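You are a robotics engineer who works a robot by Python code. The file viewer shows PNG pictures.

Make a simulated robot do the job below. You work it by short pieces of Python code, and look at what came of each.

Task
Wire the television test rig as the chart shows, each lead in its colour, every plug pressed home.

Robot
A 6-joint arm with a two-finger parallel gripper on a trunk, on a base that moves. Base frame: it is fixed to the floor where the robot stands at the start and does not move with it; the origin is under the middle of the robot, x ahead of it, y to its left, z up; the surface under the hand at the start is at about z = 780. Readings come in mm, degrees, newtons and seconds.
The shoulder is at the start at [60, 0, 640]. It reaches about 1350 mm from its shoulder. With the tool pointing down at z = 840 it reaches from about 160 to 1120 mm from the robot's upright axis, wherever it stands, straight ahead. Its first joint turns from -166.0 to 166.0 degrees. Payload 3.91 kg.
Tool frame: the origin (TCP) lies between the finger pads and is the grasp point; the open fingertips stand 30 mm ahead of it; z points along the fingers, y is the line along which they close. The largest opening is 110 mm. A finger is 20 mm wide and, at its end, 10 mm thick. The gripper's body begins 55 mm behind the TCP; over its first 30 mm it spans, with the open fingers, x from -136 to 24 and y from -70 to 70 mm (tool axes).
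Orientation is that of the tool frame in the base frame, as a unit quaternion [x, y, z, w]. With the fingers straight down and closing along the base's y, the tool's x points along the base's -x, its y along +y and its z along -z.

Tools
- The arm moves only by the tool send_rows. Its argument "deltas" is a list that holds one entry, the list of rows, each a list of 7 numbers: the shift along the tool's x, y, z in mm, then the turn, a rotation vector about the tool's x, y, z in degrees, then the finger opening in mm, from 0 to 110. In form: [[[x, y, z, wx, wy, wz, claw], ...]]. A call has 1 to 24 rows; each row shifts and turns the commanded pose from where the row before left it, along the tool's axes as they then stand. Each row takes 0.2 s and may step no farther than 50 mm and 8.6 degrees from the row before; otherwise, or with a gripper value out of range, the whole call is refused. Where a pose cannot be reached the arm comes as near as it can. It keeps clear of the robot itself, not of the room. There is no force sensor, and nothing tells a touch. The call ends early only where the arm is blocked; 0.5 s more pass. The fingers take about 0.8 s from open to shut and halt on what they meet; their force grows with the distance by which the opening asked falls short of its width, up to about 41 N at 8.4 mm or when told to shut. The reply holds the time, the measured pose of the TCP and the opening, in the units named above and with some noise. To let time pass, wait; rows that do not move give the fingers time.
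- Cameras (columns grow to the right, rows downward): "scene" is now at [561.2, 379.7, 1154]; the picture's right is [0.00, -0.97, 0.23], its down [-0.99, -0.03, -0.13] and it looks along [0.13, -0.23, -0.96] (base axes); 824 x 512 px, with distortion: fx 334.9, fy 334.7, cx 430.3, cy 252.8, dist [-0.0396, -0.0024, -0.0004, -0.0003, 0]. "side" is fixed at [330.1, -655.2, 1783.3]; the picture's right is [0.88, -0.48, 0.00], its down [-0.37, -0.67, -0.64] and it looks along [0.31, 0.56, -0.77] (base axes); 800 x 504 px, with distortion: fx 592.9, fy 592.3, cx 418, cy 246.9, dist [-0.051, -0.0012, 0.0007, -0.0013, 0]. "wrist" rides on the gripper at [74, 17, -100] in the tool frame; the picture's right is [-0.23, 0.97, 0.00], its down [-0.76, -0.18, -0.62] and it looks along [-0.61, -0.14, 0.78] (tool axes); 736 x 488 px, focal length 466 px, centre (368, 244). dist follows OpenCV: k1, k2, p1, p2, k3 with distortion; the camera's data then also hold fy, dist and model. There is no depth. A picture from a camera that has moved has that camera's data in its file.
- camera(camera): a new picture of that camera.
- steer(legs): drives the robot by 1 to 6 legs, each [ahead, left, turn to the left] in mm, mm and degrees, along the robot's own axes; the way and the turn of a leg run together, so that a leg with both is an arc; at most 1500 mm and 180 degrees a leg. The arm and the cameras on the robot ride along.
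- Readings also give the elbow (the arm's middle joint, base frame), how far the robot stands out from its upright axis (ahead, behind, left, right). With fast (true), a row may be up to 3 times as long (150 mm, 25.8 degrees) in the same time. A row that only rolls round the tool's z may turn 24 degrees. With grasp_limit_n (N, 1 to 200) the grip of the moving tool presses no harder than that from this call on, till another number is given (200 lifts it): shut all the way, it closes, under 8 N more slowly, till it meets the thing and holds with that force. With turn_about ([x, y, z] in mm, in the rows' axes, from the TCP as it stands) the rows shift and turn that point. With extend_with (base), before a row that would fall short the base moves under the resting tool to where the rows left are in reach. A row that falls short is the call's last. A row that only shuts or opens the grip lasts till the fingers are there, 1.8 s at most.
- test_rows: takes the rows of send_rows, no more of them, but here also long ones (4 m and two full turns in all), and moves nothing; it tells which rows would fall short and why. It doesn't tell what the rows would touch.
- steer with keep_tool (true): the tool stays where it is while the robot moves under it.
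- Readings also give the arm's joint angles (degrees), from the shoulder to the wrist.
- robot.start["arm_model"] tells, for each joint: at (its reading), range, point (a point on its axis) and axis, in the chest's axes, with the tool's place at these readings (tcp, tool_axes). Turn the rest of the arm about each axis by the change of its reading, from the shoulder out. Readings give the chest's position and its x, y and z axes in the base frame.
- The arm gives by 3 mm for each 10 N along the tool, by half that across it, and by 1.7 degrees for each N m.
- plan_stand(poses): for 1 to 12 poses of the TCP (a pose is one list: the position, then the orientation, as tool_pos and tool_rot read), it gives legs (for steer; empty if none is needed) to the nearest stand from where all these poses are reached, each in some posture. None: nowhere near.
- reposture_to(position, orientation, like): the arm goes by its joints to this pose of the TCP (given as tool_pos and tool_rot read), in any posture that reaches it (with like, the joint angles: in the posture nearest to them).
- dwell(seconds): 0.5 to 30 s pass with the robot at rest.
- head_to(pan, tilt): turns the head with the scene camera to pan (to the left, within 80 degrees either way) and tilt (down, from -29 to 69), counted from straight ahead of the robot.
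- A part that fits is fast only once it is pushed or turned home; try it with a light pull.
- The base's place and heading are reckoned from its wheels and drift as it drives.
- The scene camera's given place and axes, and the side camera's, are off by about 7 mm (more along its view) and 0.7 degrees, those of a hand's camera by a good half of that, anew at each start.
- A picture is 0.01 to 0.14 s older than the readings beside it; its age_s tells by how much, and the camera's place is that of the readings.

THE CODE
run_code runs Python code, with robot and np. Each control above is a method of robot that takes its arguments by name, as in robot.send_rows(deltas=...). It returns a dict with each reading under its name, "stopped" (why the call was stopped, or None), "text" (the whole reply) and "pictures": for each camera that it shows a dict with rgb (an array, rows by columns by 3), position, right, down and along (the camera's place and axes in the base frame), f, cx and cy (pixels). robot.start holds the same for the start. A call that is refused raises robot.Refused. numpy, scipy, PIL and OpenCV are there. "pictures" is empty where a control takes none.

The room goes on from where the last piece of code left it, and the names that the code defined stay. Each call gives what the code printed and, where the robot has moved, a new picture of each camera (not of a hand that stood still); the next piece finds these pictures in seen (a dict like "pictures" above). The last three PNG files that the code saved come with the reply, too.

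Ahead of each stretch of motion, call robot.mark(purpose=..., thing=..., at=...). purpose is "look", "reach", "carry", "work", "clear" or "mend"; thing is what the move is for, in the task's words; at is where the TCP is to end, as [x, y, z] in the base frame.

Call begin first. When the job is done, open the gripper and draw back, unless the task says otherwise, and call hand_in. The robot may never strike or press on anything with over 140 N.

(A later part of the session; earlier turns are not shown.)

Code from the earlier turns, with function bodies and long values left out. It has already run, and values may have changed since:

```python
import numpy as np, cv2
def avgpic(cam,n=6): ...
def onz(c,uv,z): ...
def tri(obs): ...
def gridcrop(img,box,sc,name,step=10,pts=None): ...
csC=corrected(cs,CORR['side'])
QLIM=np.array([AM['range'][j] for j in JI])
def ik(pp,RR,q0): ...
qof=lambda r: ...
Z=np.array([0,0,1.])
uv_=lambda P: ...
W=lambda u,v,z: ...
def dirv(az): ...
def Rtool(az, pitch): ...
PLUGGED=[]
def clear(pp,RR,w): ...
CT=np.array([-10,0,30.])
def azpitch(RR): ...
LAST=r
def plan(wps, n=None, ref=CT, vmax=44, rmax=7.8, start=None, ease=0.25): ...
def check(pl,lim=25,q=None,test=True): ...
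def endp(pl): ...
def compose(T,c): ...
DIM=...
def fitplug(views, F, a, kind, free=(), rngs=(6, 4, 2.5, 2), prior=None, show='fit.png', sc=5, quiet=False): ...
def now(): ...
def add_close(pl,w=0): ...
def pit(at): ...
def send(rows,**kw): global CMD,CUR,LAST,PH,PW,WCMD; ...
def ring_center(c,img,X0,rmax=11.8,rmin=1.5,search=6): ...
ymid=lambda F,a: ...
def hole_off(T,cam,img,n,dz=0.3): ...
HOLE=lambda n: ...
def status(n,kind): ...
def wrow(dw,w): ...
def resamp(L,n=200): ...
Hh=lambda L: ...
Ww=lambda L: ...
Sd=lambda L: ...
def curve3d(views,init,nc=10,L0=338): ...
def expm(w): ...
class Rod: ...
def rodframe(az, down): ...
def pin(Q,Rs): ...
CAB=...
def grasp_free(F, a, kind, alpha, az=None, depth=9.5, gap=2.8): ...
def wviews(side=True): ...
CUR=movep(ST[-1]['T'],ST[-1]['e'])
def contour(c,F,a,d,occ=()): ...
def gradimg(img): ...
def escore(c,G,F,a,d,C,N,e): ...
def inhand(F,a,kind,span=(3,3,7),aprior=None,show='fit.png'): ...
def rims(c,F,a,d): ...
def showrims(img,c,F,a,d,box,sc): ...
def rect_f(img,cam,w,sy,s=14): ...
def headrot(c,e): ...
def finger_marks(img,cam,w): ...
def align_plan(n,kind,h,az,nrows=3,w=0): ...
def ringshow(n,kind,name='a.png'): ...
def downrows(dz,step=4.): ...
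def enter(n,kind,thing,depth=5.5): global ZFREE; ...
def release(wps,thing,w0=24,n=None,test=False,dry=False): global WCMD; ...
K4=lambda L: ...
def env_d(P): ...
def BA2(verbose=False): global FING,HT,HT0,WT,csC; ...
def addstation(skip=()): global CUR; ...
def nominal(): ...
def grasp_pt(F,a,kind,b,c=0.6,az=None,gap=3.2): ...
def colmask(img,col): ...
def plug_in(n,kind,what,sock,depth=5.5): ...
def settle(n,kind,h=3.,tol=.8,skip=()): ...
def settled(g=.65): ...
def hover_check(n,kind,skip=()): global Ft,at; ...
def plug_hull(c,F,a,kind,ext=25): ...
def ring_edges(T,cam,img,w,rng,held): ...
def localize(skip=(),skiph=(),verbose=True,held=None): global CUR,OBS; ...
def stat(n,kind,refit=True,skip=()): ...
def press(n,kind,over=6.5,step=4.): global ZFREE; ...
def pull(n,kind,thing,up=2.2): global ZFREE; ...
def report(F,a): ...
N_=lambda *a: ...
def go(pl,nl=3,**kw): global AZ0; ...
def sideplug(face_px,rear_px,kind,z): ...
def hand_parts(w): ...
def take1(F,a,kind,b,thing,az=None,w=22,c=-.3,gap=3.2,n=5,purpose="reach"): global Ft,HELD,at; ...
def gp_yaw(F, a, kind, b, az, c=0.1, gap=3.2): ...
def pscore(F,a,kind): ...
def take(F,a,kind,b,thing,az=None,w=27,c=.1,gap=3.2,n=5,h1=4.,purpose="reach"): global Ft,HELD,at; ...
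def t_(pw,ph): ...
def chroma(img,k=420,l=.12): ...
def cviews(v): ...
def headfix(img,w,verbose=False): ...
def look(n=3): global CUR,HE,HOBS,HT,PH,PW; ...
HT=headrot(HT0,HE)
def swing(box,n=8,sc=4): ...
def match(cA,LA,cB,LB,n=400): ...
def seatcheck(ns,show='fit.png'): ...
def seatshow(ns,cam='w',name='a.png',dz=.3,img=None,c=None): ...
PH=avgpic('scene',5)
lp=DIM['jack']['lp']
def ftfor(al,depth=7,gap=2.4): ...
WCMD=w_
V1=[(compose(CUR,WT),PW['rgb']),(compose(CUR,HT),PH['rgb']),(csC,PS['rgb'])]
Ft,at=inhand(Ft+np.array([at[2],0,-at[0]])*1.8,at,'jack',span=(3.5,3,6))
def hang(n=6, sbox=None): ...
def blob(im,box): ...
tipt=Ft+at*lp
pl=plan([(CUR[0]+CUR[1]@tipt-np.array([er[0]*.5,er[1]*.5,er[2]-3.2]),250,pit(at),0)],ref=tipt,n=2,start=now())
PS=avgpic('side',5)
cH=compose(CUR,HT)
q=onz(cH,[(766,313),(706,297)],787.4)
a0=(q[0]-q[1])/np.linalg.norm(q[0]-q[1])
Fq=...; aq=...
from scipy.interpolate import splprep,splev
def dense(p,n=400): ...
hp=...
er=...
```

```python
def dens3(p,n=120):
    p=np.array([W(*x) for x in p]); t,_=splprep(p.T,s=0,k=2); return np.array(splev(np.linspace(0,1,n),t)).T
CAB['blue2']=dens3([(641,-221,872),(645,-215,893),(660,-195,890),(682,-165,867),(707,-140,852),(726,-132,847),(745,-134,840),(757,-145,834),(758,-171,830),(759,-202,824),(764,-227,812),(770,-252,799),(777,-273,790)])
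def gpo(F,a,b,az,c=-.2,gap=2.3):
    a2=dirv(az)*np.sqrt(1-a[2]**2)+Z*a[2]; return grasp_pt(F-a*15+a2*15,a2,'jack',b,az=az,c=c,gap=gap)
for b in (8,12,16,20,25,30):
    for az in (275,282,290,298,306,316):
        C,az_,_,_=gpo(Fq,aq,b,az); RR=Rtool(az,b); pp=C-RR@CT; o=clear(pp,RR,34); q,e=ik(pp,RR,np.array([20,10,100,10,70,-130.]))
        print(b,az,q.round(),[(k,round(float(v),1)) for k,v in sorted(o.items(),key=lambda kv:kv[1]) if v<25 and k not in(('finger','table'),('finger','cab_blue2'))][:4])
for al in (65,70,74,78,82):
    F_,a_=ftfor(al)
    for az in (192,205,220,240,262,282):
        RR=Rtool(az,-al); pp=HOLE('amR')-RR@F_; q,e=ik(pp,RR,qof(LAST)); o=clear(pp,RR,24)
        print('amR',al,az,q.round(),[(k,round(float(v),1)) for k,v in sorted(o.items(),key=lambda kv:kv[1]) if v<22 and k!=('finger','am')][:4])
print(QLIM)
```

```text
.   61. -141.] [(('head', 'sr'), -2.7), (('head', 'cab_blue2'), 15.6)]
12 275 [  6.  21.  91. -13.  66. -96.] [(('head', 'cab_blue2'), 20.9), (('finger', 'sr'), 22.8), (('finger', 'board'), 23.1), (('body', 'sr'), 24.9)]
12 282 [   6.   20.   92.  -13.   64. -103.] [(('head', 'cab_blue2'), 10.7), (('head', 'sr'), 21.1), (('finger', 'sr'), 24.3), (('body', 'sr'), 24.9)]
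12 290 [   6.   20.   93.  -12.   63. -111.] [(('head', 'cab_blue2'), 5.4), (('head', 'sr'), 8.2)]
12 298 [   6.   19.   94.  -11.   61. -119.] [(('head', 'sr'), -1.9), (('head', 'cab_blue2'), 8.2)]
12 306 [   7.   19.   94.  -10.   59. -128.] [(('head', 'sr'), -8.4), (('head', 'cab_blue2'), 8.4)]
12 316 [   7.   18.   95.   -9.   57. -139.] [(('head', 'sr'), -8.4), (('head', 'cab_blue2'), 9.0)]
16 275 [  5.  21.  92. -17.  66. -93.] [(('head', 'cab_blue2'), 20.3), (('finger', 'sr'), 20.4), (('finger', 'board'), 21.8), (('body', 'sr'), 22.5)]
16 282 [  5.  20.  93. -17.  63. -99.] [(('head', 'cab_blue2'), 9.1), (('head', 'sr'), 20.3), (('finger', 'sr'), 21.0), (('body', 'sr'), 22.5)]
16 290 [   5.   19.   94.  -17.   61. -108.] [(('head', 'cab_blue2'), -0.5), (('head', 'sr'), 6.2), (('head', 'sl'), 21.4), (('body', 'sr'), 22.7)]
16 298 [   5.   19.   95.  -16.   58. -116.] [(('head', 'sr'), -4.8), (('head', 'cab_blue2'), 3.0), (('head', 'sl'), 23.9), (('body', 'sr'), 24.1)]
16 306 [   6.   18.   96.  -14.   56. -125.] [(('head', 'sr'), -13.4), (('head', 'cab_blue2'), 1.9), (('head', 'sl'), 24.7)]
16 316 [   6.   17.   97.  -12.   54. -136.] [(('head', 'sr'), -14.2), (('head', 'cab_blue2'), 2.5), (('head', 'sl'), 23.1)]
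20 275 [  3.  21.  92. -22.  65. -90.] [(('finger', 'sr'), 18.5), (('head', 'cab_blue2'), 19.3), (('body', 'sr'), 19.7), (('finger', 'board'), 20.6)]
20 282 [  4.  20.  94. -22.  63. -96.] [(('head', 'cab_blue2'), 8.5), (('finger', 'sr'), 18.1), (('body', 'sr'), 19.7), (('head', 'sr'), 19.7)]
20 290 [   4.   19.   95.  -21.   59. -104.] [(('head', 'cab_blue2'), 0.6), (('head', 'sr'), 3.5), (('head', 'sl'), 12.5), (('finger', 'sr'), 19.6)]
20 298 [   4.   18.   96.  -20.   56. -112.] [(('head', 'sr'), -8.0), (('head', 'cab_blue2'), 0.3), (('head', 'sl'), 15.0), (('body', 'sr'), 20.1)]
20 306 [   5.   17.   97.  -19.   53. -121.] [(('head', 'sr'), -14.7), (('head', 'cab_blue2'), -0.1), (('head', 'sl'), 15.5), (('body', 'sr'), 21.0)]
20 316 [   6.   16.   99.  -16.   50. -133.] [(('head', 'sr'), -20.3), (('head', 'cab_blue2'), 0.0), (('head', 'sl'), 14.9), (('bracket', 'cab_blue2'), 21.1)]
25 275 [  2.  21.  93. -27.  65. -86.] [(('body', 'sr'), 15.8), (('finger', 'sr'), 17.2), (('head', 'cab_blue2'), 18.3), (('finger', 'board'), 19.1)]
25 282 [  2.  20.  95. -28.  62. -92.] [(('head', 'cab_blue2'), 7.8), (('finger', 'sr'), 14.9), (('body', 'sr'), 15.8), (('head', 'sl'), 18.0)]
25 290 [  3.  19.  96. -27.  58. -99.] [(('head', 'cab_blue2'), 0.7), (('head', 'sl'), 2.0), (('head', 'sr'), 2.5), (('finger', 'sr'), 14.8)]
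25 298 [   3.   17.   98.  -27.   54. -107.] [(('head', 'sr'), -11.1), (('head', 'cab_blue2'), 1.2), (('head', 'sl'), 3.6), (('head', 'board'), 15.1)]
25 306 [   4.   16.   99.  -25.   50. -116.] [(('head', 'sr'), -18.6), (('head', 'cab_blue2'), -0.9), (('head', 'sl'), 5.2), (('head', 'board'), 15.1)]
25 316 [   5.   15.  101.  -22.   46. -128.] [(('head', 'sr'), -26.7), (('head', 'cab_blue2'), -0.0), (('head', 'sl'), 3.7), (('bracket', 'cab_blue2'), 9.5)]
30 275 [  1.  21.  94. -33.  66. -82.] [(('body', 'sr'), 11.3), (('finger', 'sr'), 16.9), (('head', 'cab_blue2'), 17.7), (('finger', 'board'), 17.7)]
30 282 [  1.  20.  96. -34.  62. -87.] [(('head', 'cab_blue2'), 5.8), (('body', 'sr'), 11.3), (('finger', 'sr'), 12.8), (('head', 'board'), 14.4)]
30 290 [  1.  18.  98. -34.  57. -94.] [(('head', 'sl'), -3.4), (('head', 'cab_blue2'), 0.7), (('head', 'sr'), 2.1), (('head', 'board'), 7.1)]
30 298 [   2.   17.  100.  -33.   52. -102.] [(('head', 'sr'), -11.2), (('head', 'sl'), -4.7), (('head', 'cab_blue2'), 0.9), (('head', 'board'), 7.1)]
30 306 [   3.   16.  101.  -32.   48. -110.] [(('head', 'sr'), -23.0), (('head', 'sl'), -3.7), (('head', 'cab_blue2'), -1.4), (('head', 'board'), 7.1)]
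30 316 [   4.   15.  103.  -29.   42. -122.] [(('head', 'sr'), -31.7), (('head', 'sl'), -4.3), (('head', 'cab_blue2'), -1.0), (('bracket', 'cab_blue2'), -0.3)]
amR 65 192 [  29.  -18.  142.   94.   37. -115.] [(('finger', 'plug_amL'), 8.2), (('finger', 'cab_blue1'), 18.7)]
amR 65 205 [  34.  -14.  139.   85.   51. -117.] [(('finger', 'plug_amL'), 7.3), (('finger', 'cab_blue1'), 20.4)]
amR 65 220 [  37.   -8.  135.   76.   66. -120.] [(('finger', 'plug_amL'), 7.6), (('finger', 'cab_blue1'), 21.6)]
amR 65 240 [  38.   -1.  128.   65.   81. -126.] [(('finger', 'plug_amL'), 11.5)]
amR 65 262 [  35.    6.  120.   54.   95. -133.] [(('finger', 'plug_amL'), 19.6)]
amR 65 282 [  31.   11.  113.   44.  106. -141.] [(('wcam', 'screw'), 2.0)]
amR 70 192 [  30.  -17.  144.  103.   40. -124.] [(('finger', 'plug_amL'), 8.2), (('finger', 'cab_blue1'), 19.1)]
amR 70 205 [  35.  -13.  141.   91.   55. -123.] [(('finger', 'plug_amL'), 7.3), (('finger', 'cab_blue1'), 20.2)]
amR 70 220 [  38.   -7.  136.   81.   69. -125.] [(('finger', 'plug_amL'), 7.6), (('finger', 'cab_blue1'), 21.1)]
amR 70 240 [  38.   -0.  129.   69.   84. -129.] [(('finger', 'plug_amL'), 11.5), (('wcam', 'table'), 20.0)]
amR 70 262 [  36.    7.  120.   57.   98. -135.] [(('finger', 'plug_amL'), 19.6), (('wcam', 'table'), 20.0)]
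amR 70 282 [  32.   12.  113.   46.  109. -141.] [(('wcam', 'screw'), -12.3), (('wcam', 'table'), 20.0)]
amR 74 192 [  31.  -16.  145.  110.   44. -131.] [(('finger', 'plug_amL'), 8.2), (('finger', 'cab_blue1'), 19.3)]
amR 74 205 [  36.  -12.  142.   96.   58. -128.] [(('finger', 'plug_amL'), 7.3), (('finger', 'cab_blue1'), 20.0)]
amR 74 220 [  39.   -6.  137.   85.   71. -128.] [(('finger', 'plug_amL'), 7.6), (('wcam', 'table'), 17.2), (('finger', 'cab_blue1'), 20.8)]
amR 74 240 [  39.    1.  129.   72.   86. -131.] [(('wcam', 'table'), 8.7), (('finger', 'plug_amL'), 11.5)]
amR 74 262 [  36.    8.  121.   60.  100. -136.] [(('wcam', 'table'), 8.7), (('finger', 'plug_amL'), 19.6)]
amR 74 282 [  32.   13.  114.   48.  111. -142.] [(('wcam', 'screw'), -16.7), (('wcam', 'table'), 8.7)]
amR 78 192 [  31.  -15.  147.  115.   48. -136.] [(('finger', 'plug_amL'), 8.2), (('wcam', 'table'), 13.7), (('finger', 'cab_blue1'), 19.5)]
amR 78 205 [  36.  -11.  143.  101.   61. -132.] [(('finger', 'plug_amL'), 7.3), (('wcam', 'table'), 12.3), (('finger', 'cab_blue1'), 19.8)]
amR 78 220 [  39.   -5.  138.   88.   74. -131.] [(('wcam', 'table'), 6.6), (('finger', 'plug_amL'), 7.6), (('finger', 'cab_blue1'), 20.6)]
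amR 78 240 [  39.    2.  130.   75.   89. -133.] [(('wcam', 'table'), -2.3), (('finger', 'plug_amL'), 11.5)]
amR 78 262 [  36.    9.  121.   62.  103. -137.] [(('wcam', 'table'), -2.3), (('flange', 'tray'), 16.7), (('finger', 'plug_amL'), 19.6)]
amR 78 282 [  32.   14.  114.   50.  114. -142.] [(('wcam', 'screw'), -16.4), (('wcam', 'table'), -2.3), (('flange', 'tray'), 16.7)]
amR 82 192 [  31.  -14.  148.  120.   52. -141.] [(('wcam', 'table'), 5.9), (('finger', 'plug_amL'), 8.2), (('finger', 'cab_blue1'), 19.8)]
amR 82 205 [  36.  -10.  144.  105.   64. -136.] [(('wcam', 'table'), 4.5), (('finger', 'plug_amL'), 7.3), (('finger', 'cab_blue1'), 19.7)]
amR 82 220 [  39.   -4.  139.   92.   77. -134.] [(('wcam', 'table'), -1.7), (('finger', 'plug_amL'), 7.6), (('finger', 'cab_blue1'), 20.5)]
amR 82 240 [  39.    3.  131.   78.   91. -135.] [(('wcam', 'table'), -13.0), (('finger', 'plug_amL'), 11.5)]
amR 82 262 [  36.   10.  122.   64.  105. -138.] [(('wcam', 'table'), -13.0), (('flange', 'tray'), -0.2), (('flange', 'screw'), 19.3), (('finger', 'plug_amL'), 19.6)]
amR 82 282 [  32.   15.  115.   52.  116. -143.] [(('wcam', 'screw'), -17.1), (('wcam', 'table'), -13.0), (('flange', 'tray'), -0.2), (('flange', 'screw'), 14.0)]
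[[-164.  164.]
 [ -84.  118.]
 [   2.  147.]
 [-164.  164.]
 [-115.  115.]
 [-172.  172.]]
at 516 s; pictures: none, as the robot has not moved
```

```python
AZG=285.; B=25.
def cpt(F,fw=2.,lat=1.):
    m=20*np.cos(np.radians(B))+2.3-fw
    C=F-dirv(AZG)*m+dirv(AZG+90)*lat; C[2]=F[2]-DIM['jack']['r']-.2; return C
C=cpt(np.r_[Fq[:2],787.4]); print(uv_(C))
RR=Rtool(AZG,B); o=clear(C-RR@CT,RR,52); print([(k,round(float(v),1)) for k,v in sorted(o.items(),key=lambda kv:kv[1]) if v<30])
P0=CUR[0]+CUR[1]@CT; az,pt=azpitch(CUR[1]); az%=360; print(az,pt,uv_(P0))
pl=release([(P0+dirv(az)*40+30*Z,az+1,pt+3,26),(W(650,-295,912),259,-38,34),(W(730,-315,912),272,-8,44),(W(792,-303,870),283,17,50),(C+43*Z,AZG,B,52)],"",n=18,dry=True,w0=23)
```

```text
[ 803.32 -293.06  779.85]
[(('finger', 'table'), -0.2), (('head', 'cab_blue2'), 9.4), (('finger', 'cab_blue2'), 12.7), (('finger', 'sr'), 13.9), (('body', 'sr'), 15.0), (('head', 'sl'), 19.5), (('head', 'sr'), 21.5), (('head', 'board'), 21.7), (('finger', 'board'), 22.9), (('head', 'table'), 27.1)]
249.934893413403 -56.089932482819954 [ 643.61 -217.57  854.12]
rows 19 max step 29.4 7.0 qmin [   2.    6.   84.  -27.   64. -120.] qmax [ 29.  19. 115.  58.  85. -97.] dq [3. 2. 5. 6. 4. 3.] OK
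  near: {('finger', 'plug_spR'): (np.float64(-0.5), 1), ('finger', 'sr'): (np.float64(1.4), 0), ('finger', 'cab_blue2'): (np.float64(14.3), 2)}
at 516 s; pictures: none, as the robot has not moved
```

```python
pl=release([(P0+dirv(az)*18+13*Z,az,pt+.5,25),(P0+dirv(az)*38+29*Z,az+1,pt+4,27),(W(645,-292,910),258,-39,34),(W(730,-315,912),272,-8,44),(W(792,-303,870),283,17,50),(C+43*Z,AZG,B,52)],"",n=18,dry=True,w0=24,test=True)
```

```text
rows 19 max step 29.0 6.9 qmin [   2.    6.   84.  -27.   64. -120.] qmax [ 29.  19. 115.  58.  84. -97.] dq [3. 2. 6. 6. 3. 3.] OK
  near: {('finger', 'plug_spR'): (np.float64(0.5), 1), ('finger', 'sr'): (np.float64(1.4), 0), ('finger', 'cab_blue2'): (np.float64(14.6), 0)}
  test: every row is in reach
at 516 s; pictures: scene, wrist, side
```

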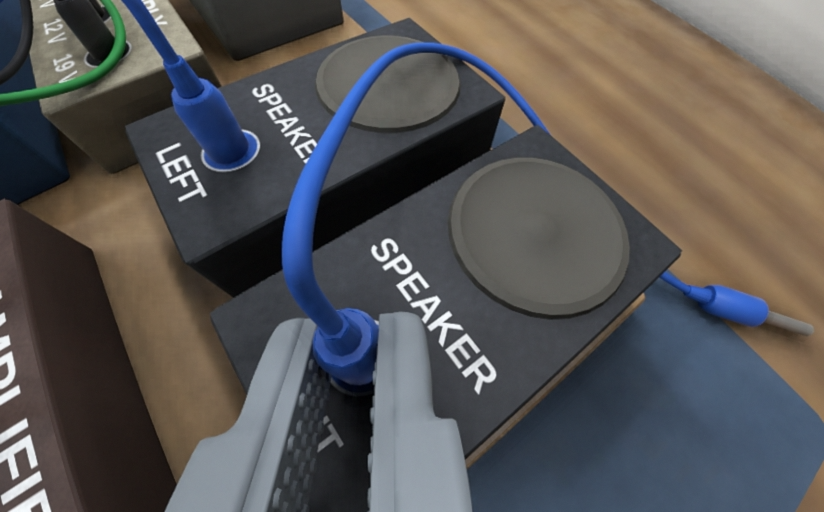

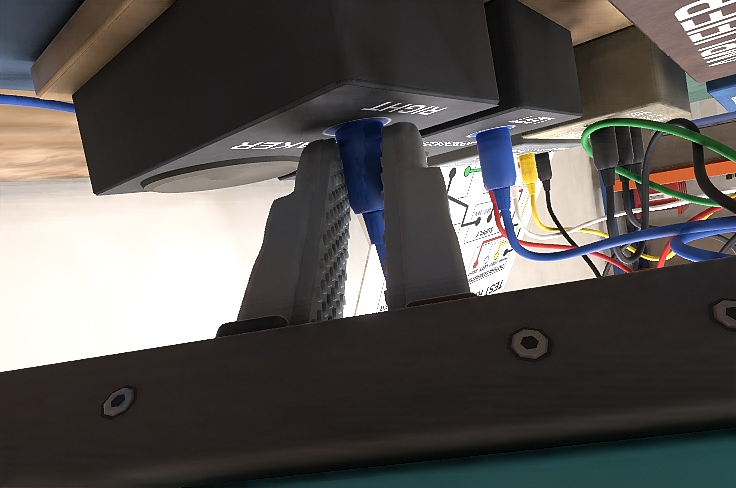

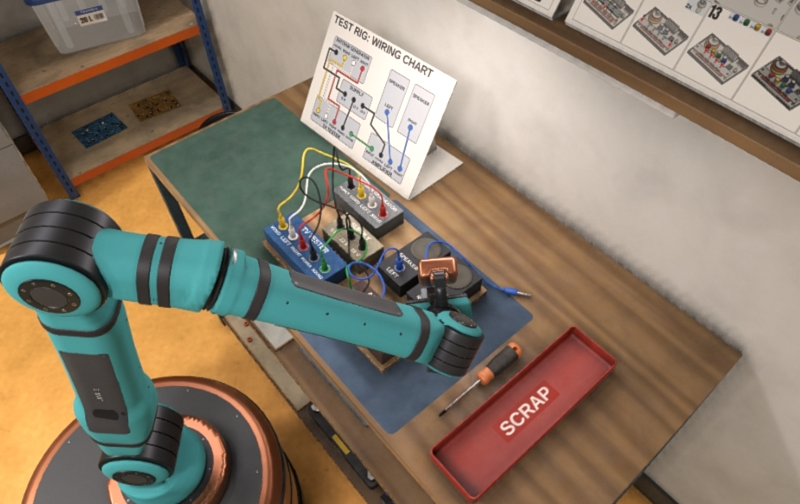

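```python
robot.mark(purpose="reach",thing="last plug of the second blue lead",at=endp(pl)); HELD=None; go(pl)
F,a,_=fitplug(cviews(wviews()),Fq,aq,'jack',rngs=(14,10,6,4,2.5,2),prior=lambda F,a:[a[2]/.03]); report(F,a); print(pscore(F,a,'jack'))
```

```text
t 521.3 pos [ 847.26 -112.85  853.91] err [ 1.26  1.6  -0.36] vs cmd [-1.77  2.69  2.64] rot err [ 0.07  0.52 -0.09] w 51.6 q [  2.2  18.6  91.4 -26.4  65.  -97. ]
fit F [ 852.64 -135.22  787.17] axis [ 0.72 -0.69  0.01] n [155, 162] med res px 0.21 {}
plug uvz [ 805.28 -311.15  787.17] heading 316.2 up 0.3
1.5728369
at 521 s; pictures: scene, wrist, side, fit.png
```

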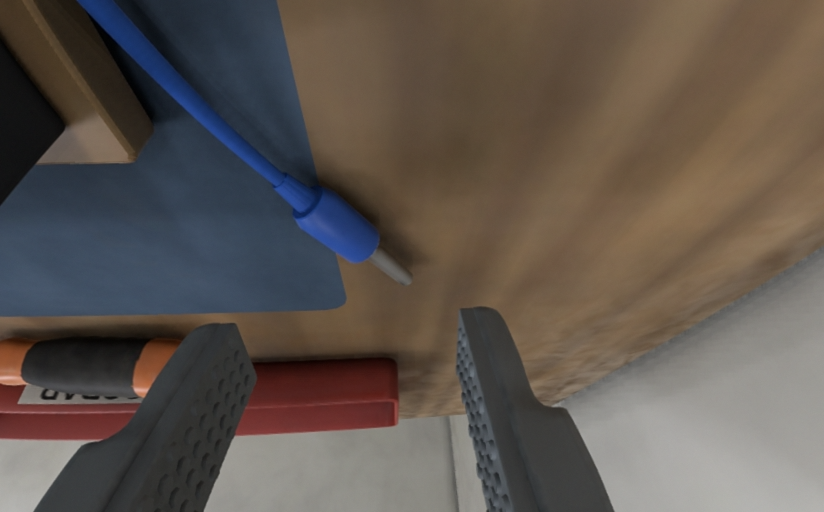

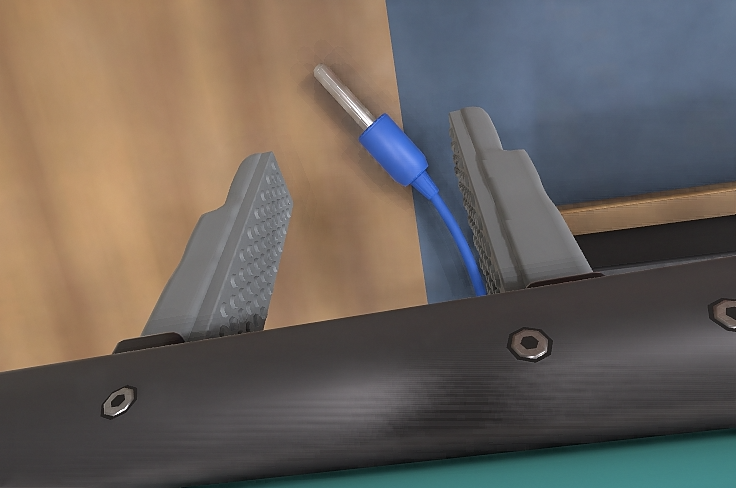

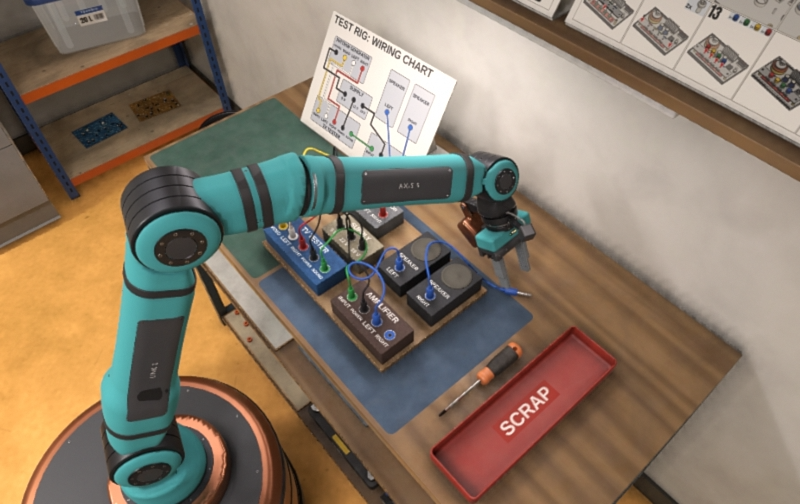

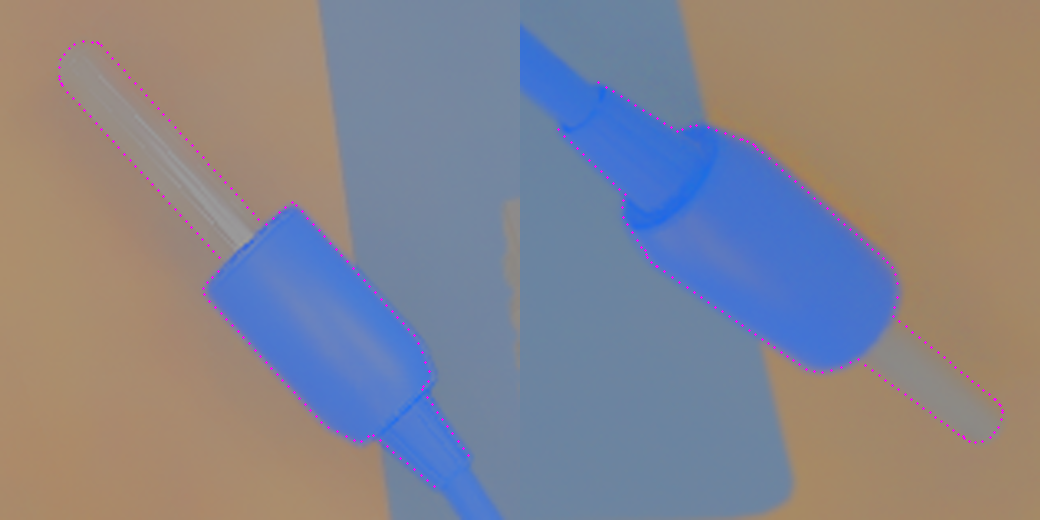

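```python
C=cpt(F,fw=2.,lat=1.5)
pl=plan([(C+Z*2.0,AZG,B,50)],n=5,start=settled(.3))
e=pl['poses'][-1]
for w in (41,32,24,17.5): pl['rows'].append([0,0,0,0,0,0,w]); pl['poses'].append((e[0],e[1],w))
check(pl,test=False,lim=15)
robot.mark(purpose="reach",thing="last plug of the second blue lead",at=endp(pl)); go(pl,2)
best=None
for hd in (285,292,300,308):
    F2,a2,_=fitplug(cviews(wviews()),F+dirv(AZG)*2,dirv(hd),'jack',rngs=(12,9,6,4,2.5,2),prior=lambda F_,a_:[a_[2]/.02],show=None,quiet=True); s=pscore(F2,a2,'jack')
    if best is None or s>best[0]: best=(s,F2,a2)
F2,a2,_=fitplug(cviews(wviews()),best[1],best[2],'jack',rngs=(3,2),prior=lambda F_,a_:[a_[2]/.02]); report(F2,a2); print(best[0],'corner',uv_(CUR[0]+CUR[1]@CT))
```

```text
rows 9 max step 10.7 0.1 qmin [  2.  19.  91. -27.  61. -97.] qmax [  2.  20.  94. -27.  65. -95.] dq [0. 0. 1. 0. 1. 1.] OK
  near: {('finger', 'table'): (np.float64(1.6), 4), ('head', 'cab_blue2'): (np.float64(12.4), 8), ('finger', 'cab_blue2'): (np.float64(13.2), 6)}
t 524.4 pos [ 847.26 -113.56  814.22] err [-1.13 -0.02  1.18] vs cmd [-3.08  1.37  3.44] rot err [ 0.03 -0.31  0.26] w 17.5 q [  2.3  19.4  94.5 -27.6  60.6 -94.8]
fit F [ 857.85 -137.33  786.64] axis [ 0.5  -0.86  0.  ] n [152, 111] med res px 0.24 {}
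plug uvz [ 809.93 -314.31  786.64] heading 300.2 up 0.1
1.58527563439341 corner [ 804.93 -292.47  782.81]
at 524 s; pictures: scene, wrist, side, fit.png
```

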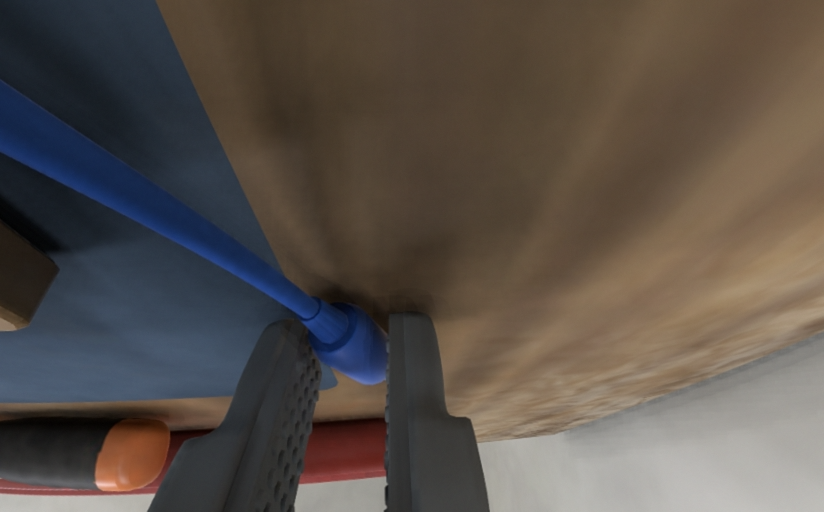

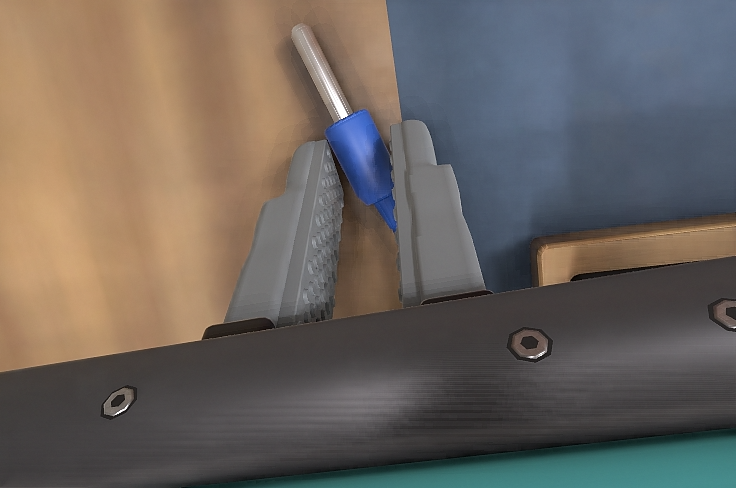

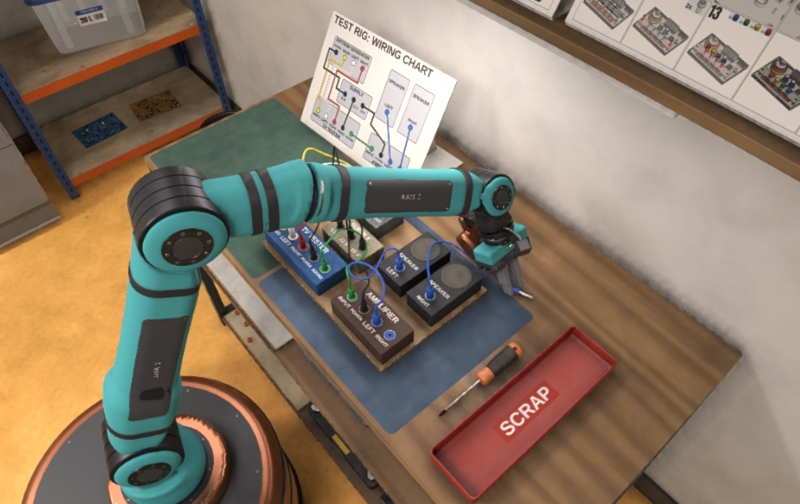

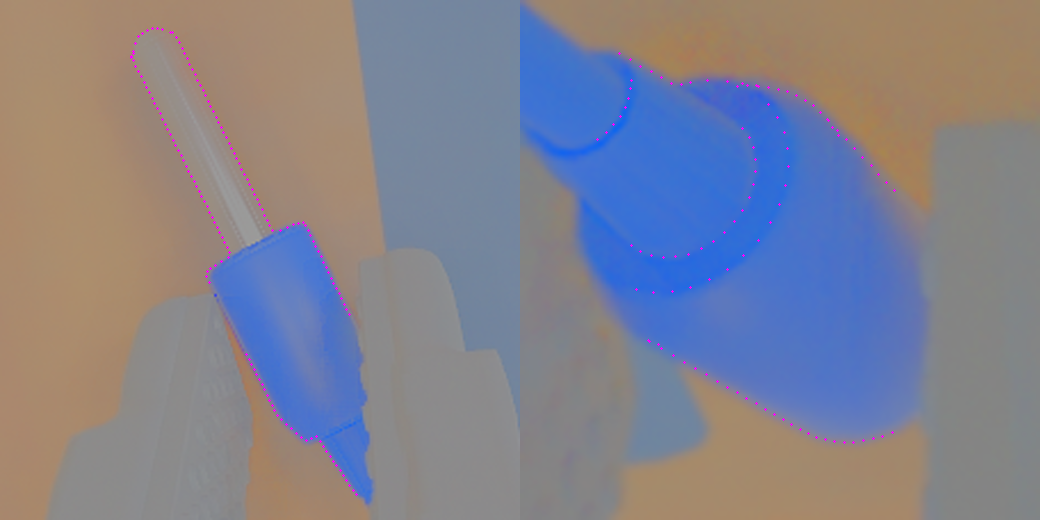

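```python
AZ2=290.
C,az_,Ft0,at0=gpo(F2,a2,B,AZ2,c=-.2,gap=2.4); print(uv_(C),'step',uv_(C-(CUR[0]+CUR[1]@CT)))
RR=Rtool(AZ2,B); o=clear(C-RR@CT,RR,21); print([(k,round(float(v),1)) for k,v in sorted(o.items(),key=lambda kv:kv[1]) if v<25])
w_=WCMD; WCMD=22
pl=add_close(plan([(C-1.1*Z,AZ2,B,22)],n=2,start=now())); WCMD=w_; print(np.round(pl['rows'],2))
robot.mark(purpose="reach",thing="last plug of the second blue lead",at=endp(pl)); go(pl); print('w',LAST['width'],'corner',CUR[0]+CUR[1]@CT)
HELD='jack'
Ft,at=inhand(Ft0,at0,'jack',span=(4.5,3.6,6)); n_=np.array([at[2],0,-at[0]]); print('corner gap',round((Ft-np.array([10,0,30]))@at,1),'depth',round((Ft-CT)@n_,1))
```

```text
[ 804.51 -294.58  779.06] step [-0.41 -2.11 -3.75]
[(('finger', 'table'), -0.9), (('head', 'cab_blue2'), 0.6), (('head', 'sl'), 9.3), (('head', 'sr'), 12.2), (('body', 'sr'), 14.2), (('finger', 'cab_blue2'), 15.9), (('head', 'board'), 16.7)]
[[-0.06  0.34  2.65  0.87 -0.04 -2.22 22.  ]
 [-0.07  0.38  2.63  0.86 -0.03 -2.21 22.  ]
 [ 0.    0.    0.    0.    0.    0.    0.  ]]
t 525.7 pos [ 847.67 -114.04  811.95] err [0.49 1.74 2.57] vs cmd [-2.6   3.09  6.02] rot err [-0.19  0.03 -0.2 ] w 12.5 q [  2.5  19.1  95.4 -27.5  58.5 -99.1]
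w 12.5 corner [ 848.88 -117.54  780.55]
grid [12.78  0.   33.26] 64.5 1.48 refined [12.84  0.02 33.06] 64.8 yaw 0.5
corner gap 3.9 depth 7.0
at 526 s; pictures: scene, wrist, side, fit.png
```

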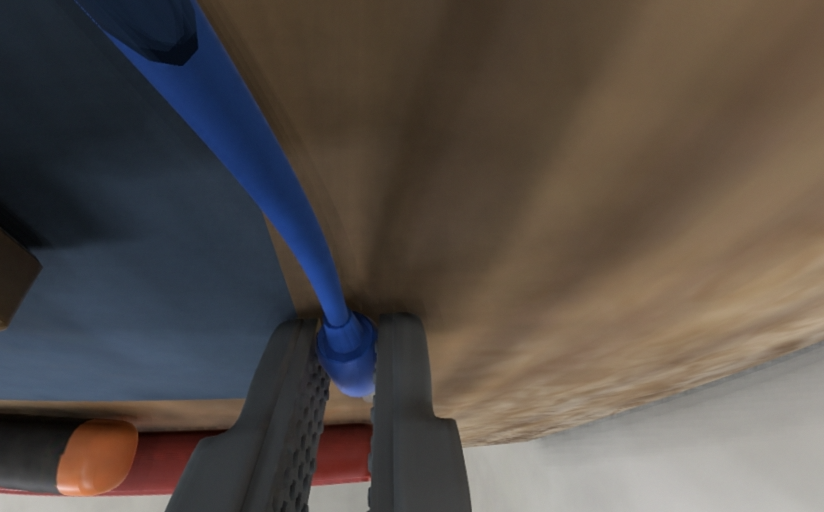

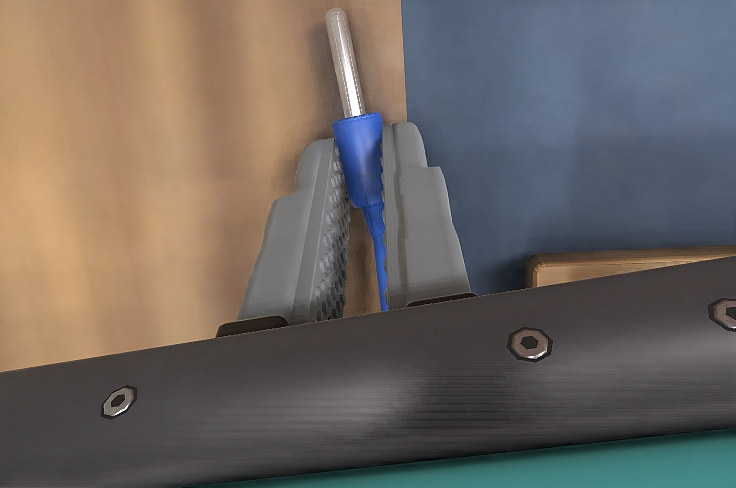

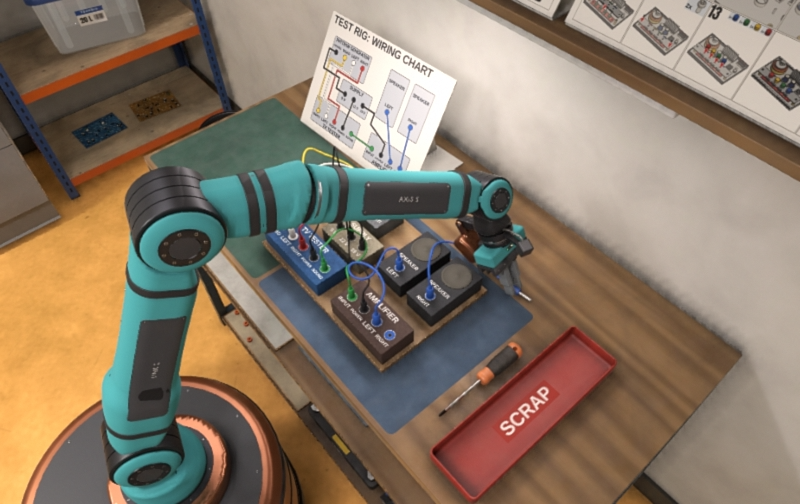

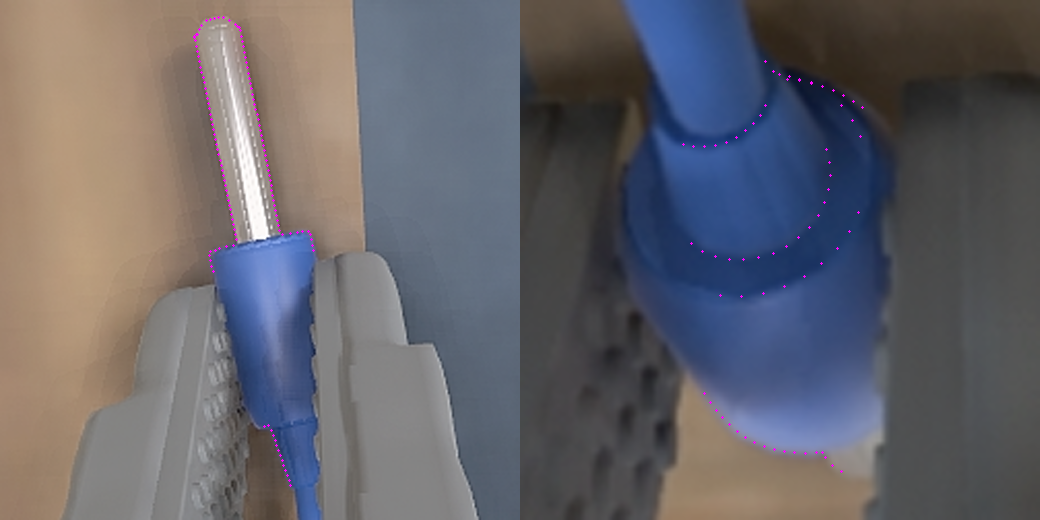

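```python
PS=avgpic('side',6)
gridcrop((255*(PS['rgb']/255.)**.7).astype(np.uint8),(335,235,425,345),9,'a.png',step=5)
gridcrop(V1[1][1],(200,170,460,490),3,'b.png',step=20)
```

```text
at 526 s; pictures: a.png, b.png
```

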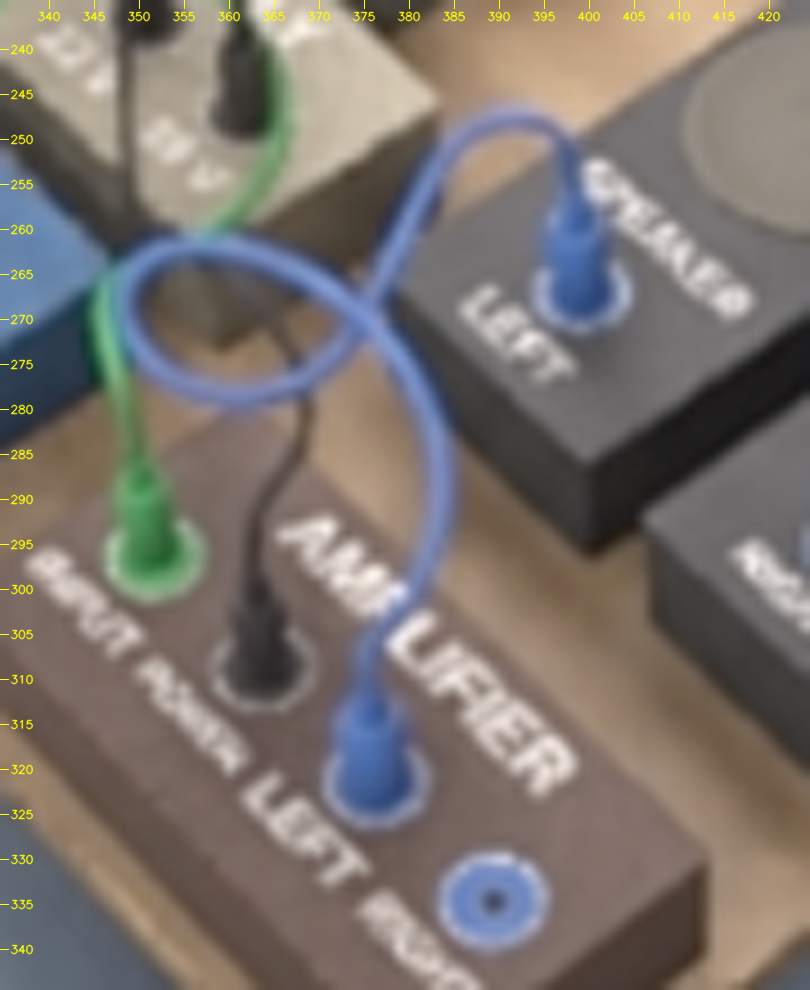

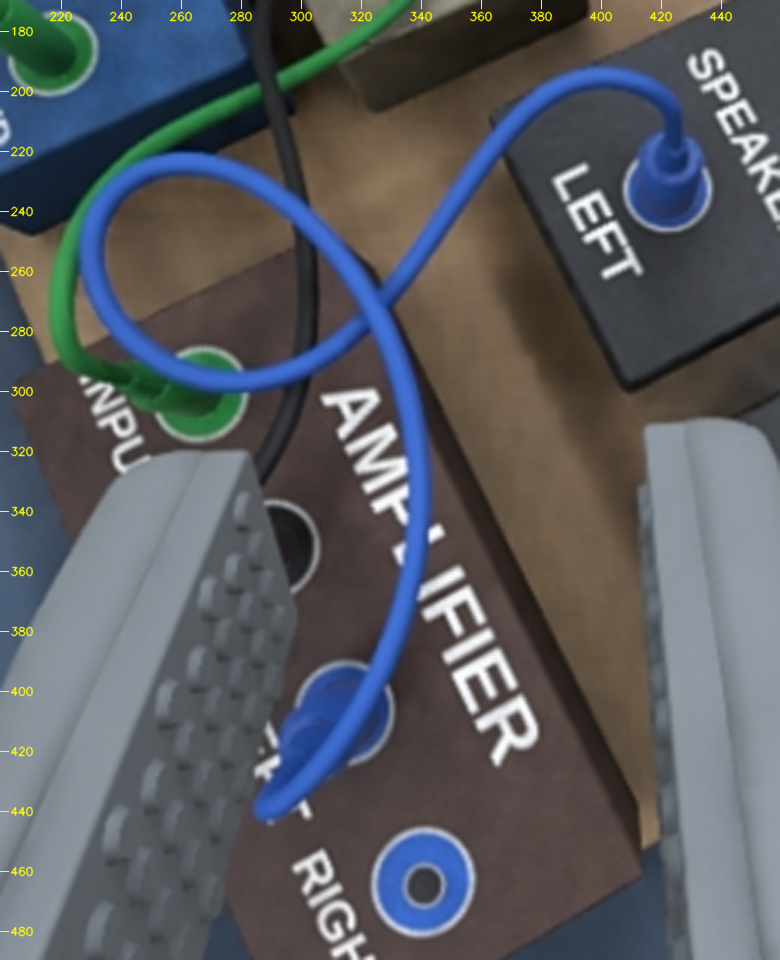

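```python
hp=dense([(297,428),(289,439),(305,424),(325,398),(338,360),(338,315),(325,273),(298,240),(263,224),(238,232),(230,255),(245,284),(277,297),(308,287),(335,260),(365,218),(398,195),(420,202),(424,214)],600)
for s in [(375.5,308),(378,303),(382.5,295),(383,284),(378,274),(368,265),(357,261.5),(349,267),(352,275),(361,279),(371,275),(379,261),(385,250),(392,247.5),(397.5,252)]:
    c=[]
    for j,h in enumerate(hp):
        X,er=tri([(V1[1][0],h),(csC,s)]); c.append((np.abs(er).sum(),j,X))
    loc=[c[i] for i in range(1,len(c)-1) if c[i][0]<=c[i-1][0] and c[i][0]<c[i+1][0] and c[i][0]<5]
    print(s,[(float(round(e,1)),j,uv_(X).round().tolist()) for e,j,X in loc if 830<X[2]<1000])
```

```text
(375.5, 308) [(0.1, 14, [523.0, -205.0, 886.0])]
(378, 303) [(0.1, 28, [531.0, -203.0, 892.0])]
(382.5, 295) [(0.0, 57, [547.0, -198.0, 897.0]), (1.7, 71, [549.0, -195.0, 891.0]), (2.0, 73, [550.0, -194.0, 890.0]), (2.2, 76, [550.0, -193.0, 889.0]), (2.3, 81, [551.0, -192.0, 886.0]), (0.0, 112, [558.0, -181.0, 868.0])]
(383, 284) [(0.1, 38, [550.0, -198.0, 928.0]), (0.0, 130, [567.0, -173.0, 888.0])]
(378, 274) [(0.1, 179, [574.0, -149.0, 889.0])]
(368, 265) [(0.2, 232, [572.0, -122.0, 892.0]), (0.3, 390, [556.0, -146.0, 929.0])]
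(357, 261.5) [(0.2, 275, [560.0, -103.0, 895.0]), (0.2, 336, [547.0, -124.0, 926.0])]
(349, 267) [(0.2, 289, [549.0, -90.0, 875.0]), (0.2, 321, [540.0, -105.0, 897.0])]
(352, 275) [(0.2, 259, [555.0, -86.0, 839.0]), (0.2, 355, [535.0, -120.0, 891.0])]
(361, 279) [(0.1, 230, [564.0, -104.0, 836.0]), (0.0, 392, [544.0, -136.0, 886.0])]
(371, 275) [(0.1, 206, [572.0, -129.0, 868.0]), (0.0, 434, [564.0, -140.0, 886.0])]
(379, 261) [(0.3, 195, [580.0, -149.0, 923.0]), (0.0, 478, [587.0, -138.0, 907.0]), (0.2, 481, [588.0, -136.0, 904.0]), (0.4, 484, [590.0, -135.0, 902.0]), (0.6, 487, [591.0, -133.0, 900.0]), (0.7, 493, [593.0, -130.0, 895.0]), (0.9, 495, [594.0, -129.0, 893.0]), (1.0, 498, [595.0, -127.0, 890.0]), (1.1, 500, [596.0, -126.0, 888.0]), (1.2, 503, [597.0, -124.0, 885.0]), (1.4, 507, [599.0, -122.0, 881.0]), (1.8, 511, [601.0, -119.0, 877.0]), (2.5, 518, [605.0, -114.0, 869.0])]
(385, 250) [(0.2, 182, [585.0, -162.0, 964.0]), (0.0, 536, [613.0, -124.0, 906.0])]
(392, 247.5) [(0.4, 571, [632.0, -121.0, 896.0])]
(397.5, 252) [(0.0, 593, [641.0, -127.0, 881.0])]
at 526 s; pictures: none, as the robot has not moved
```

```python
CAB['blue1']=dens3([(525,-200,872),(523,-205,886),(531,-203,892),(547,-198,897),(567,-173,888),(574,-149,889),(572,-122,892),(560,-103,895),(540,-105,897),(535,-120,891),(544,-136,886),(564,-140,886),(590,-132,893),(613,-124,903),(632,-121,896),(641,-127,881)])
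cb2=CAB.pop('blue2')
Fw=CUR[0]+CUR[1]@Ft; PIT=pit(at); H=HOLE('amR'); print(uv_(Fw),PIT)
plE=plan([(Fw+Z*40,290,23,0),(W(795,-325,895),286,6,0),(W(715,-330,970),274,-24,0),(W(612,-308,972),257,-47,0),(W(545,-262,932),244,-60,0),(H+Z*(lp+26),240.5,PIT,0),(H+Z*(lp+7),240,PIT,0)],ref=Ft,n=24,start=nominal()); check(plE,test=True,lim=40)
```

```text
[ 808.24 -314.86  787.49] -64.773274875626
rows 24 max step 34.4 6.6 qmin [   3.   -4.   77.  -27.   58. -122.] qmax [  37.   20.  125.   65.   95. -100.] dq [3. 3. 7. 6. 5. 4.] OK
  near: {('finger', 'table'): (np.float64(-0.2), 0), ('head', 'sl'): (np.float64(10.4), 0), ('head', 'sr'): (np.float64(13.0), 0), ('body', 'sr'): (np.float64(15.1), 0), ('head', 'board'): (np.float64(18.3), 0), ('finger', 'cab_blue1'): (np.float64(22.1), 23), ('finger', 'plug_amL'): (np.float64(23.1), 23), ('head', 'table'): (np.float64(27.6), 0), ('finger', 'sr'): (np.float64(38.5), 0), ('finger', 'board'): (np.float64(39.3), 0)}
  test: every row is in reach
at 526 s; pictures: scene, wrist, side
```

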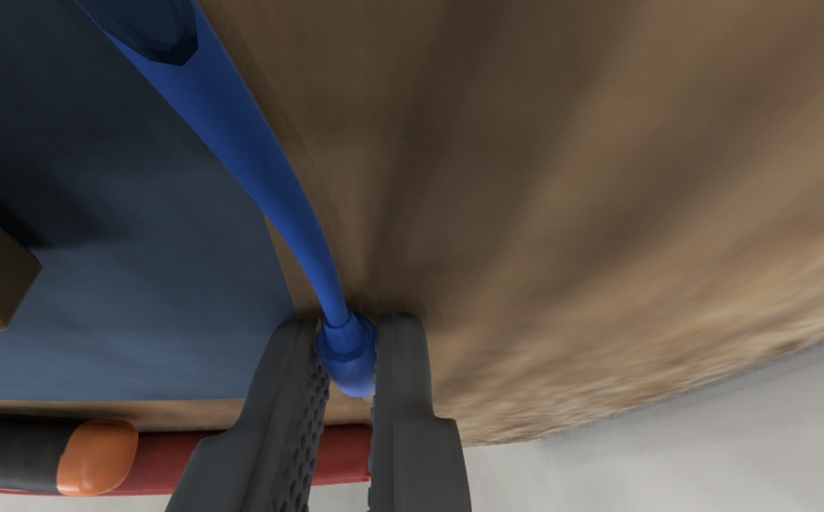

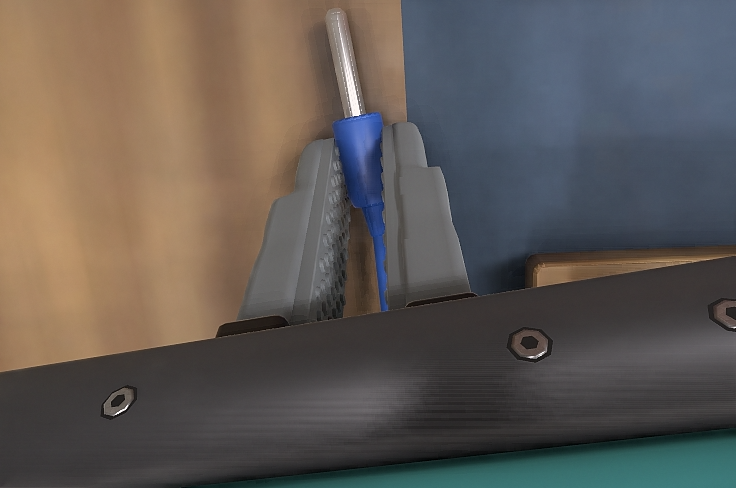

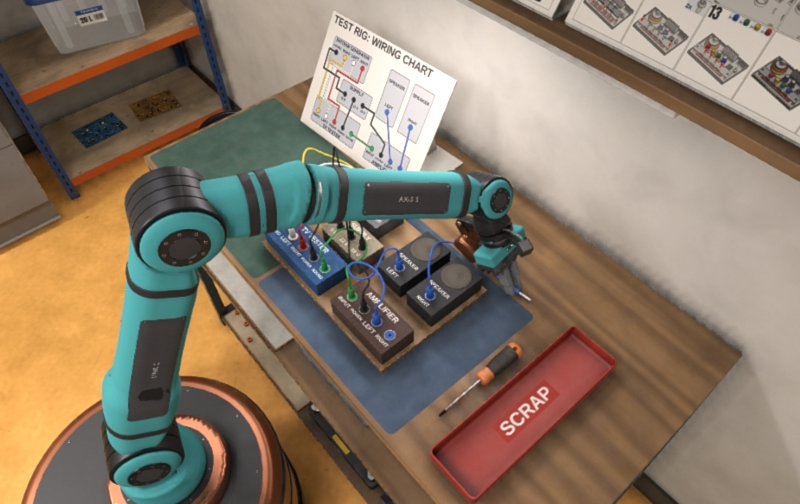

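```python
robot.mark(purpose="carry",thing="second blue lead's last plug to the amplifier's right socket",at=endp(plE))
send(plE['rows'][:4]); print('w',LAST['width'])
if LAST['width']>9:
    go(dict(rows=plE['rows'][4:],poses=plE['poses'][4:],az=plE['az'])); print(LAST.get('out of reach, approached as far as the arm can'))
    if LAST['width']>9: hover_check('amR','jack')
else: look()
```

```text
w 12.5
t 532.0 pos [ 551.22 -144.76  901.79] err [0.   1.78 4.04] vs cmd [-1.6   0.98  5.44] rot err [-0.61  0.3  -0.03] w 12.5 q [  37.4   -3.9  124.9   64.1   82.7 -121.2]
None
grid [12.95  0.02 32.84] 65.8 1.55 refined [12.97 -0.02 32.89] 65.8 yaw 0.1
loc [-0.43  0.52 -0.67  0.13 -0.08  0.09] pts [25, 136] med px 0.19 inl 0.93 bias [0.19 0.04] ['amI', 'amP', 'amR', 's12', 's19', 'spL', 'spR', 'tvP', 'tvS']
tip-hole uvz [-0.77  1.4  10.12] face [-0.21  1.98 39.71] lean deg [-1.09 -1.13]
at 532 s; pictures: scene, wrist, side, fit.png, a.png
```

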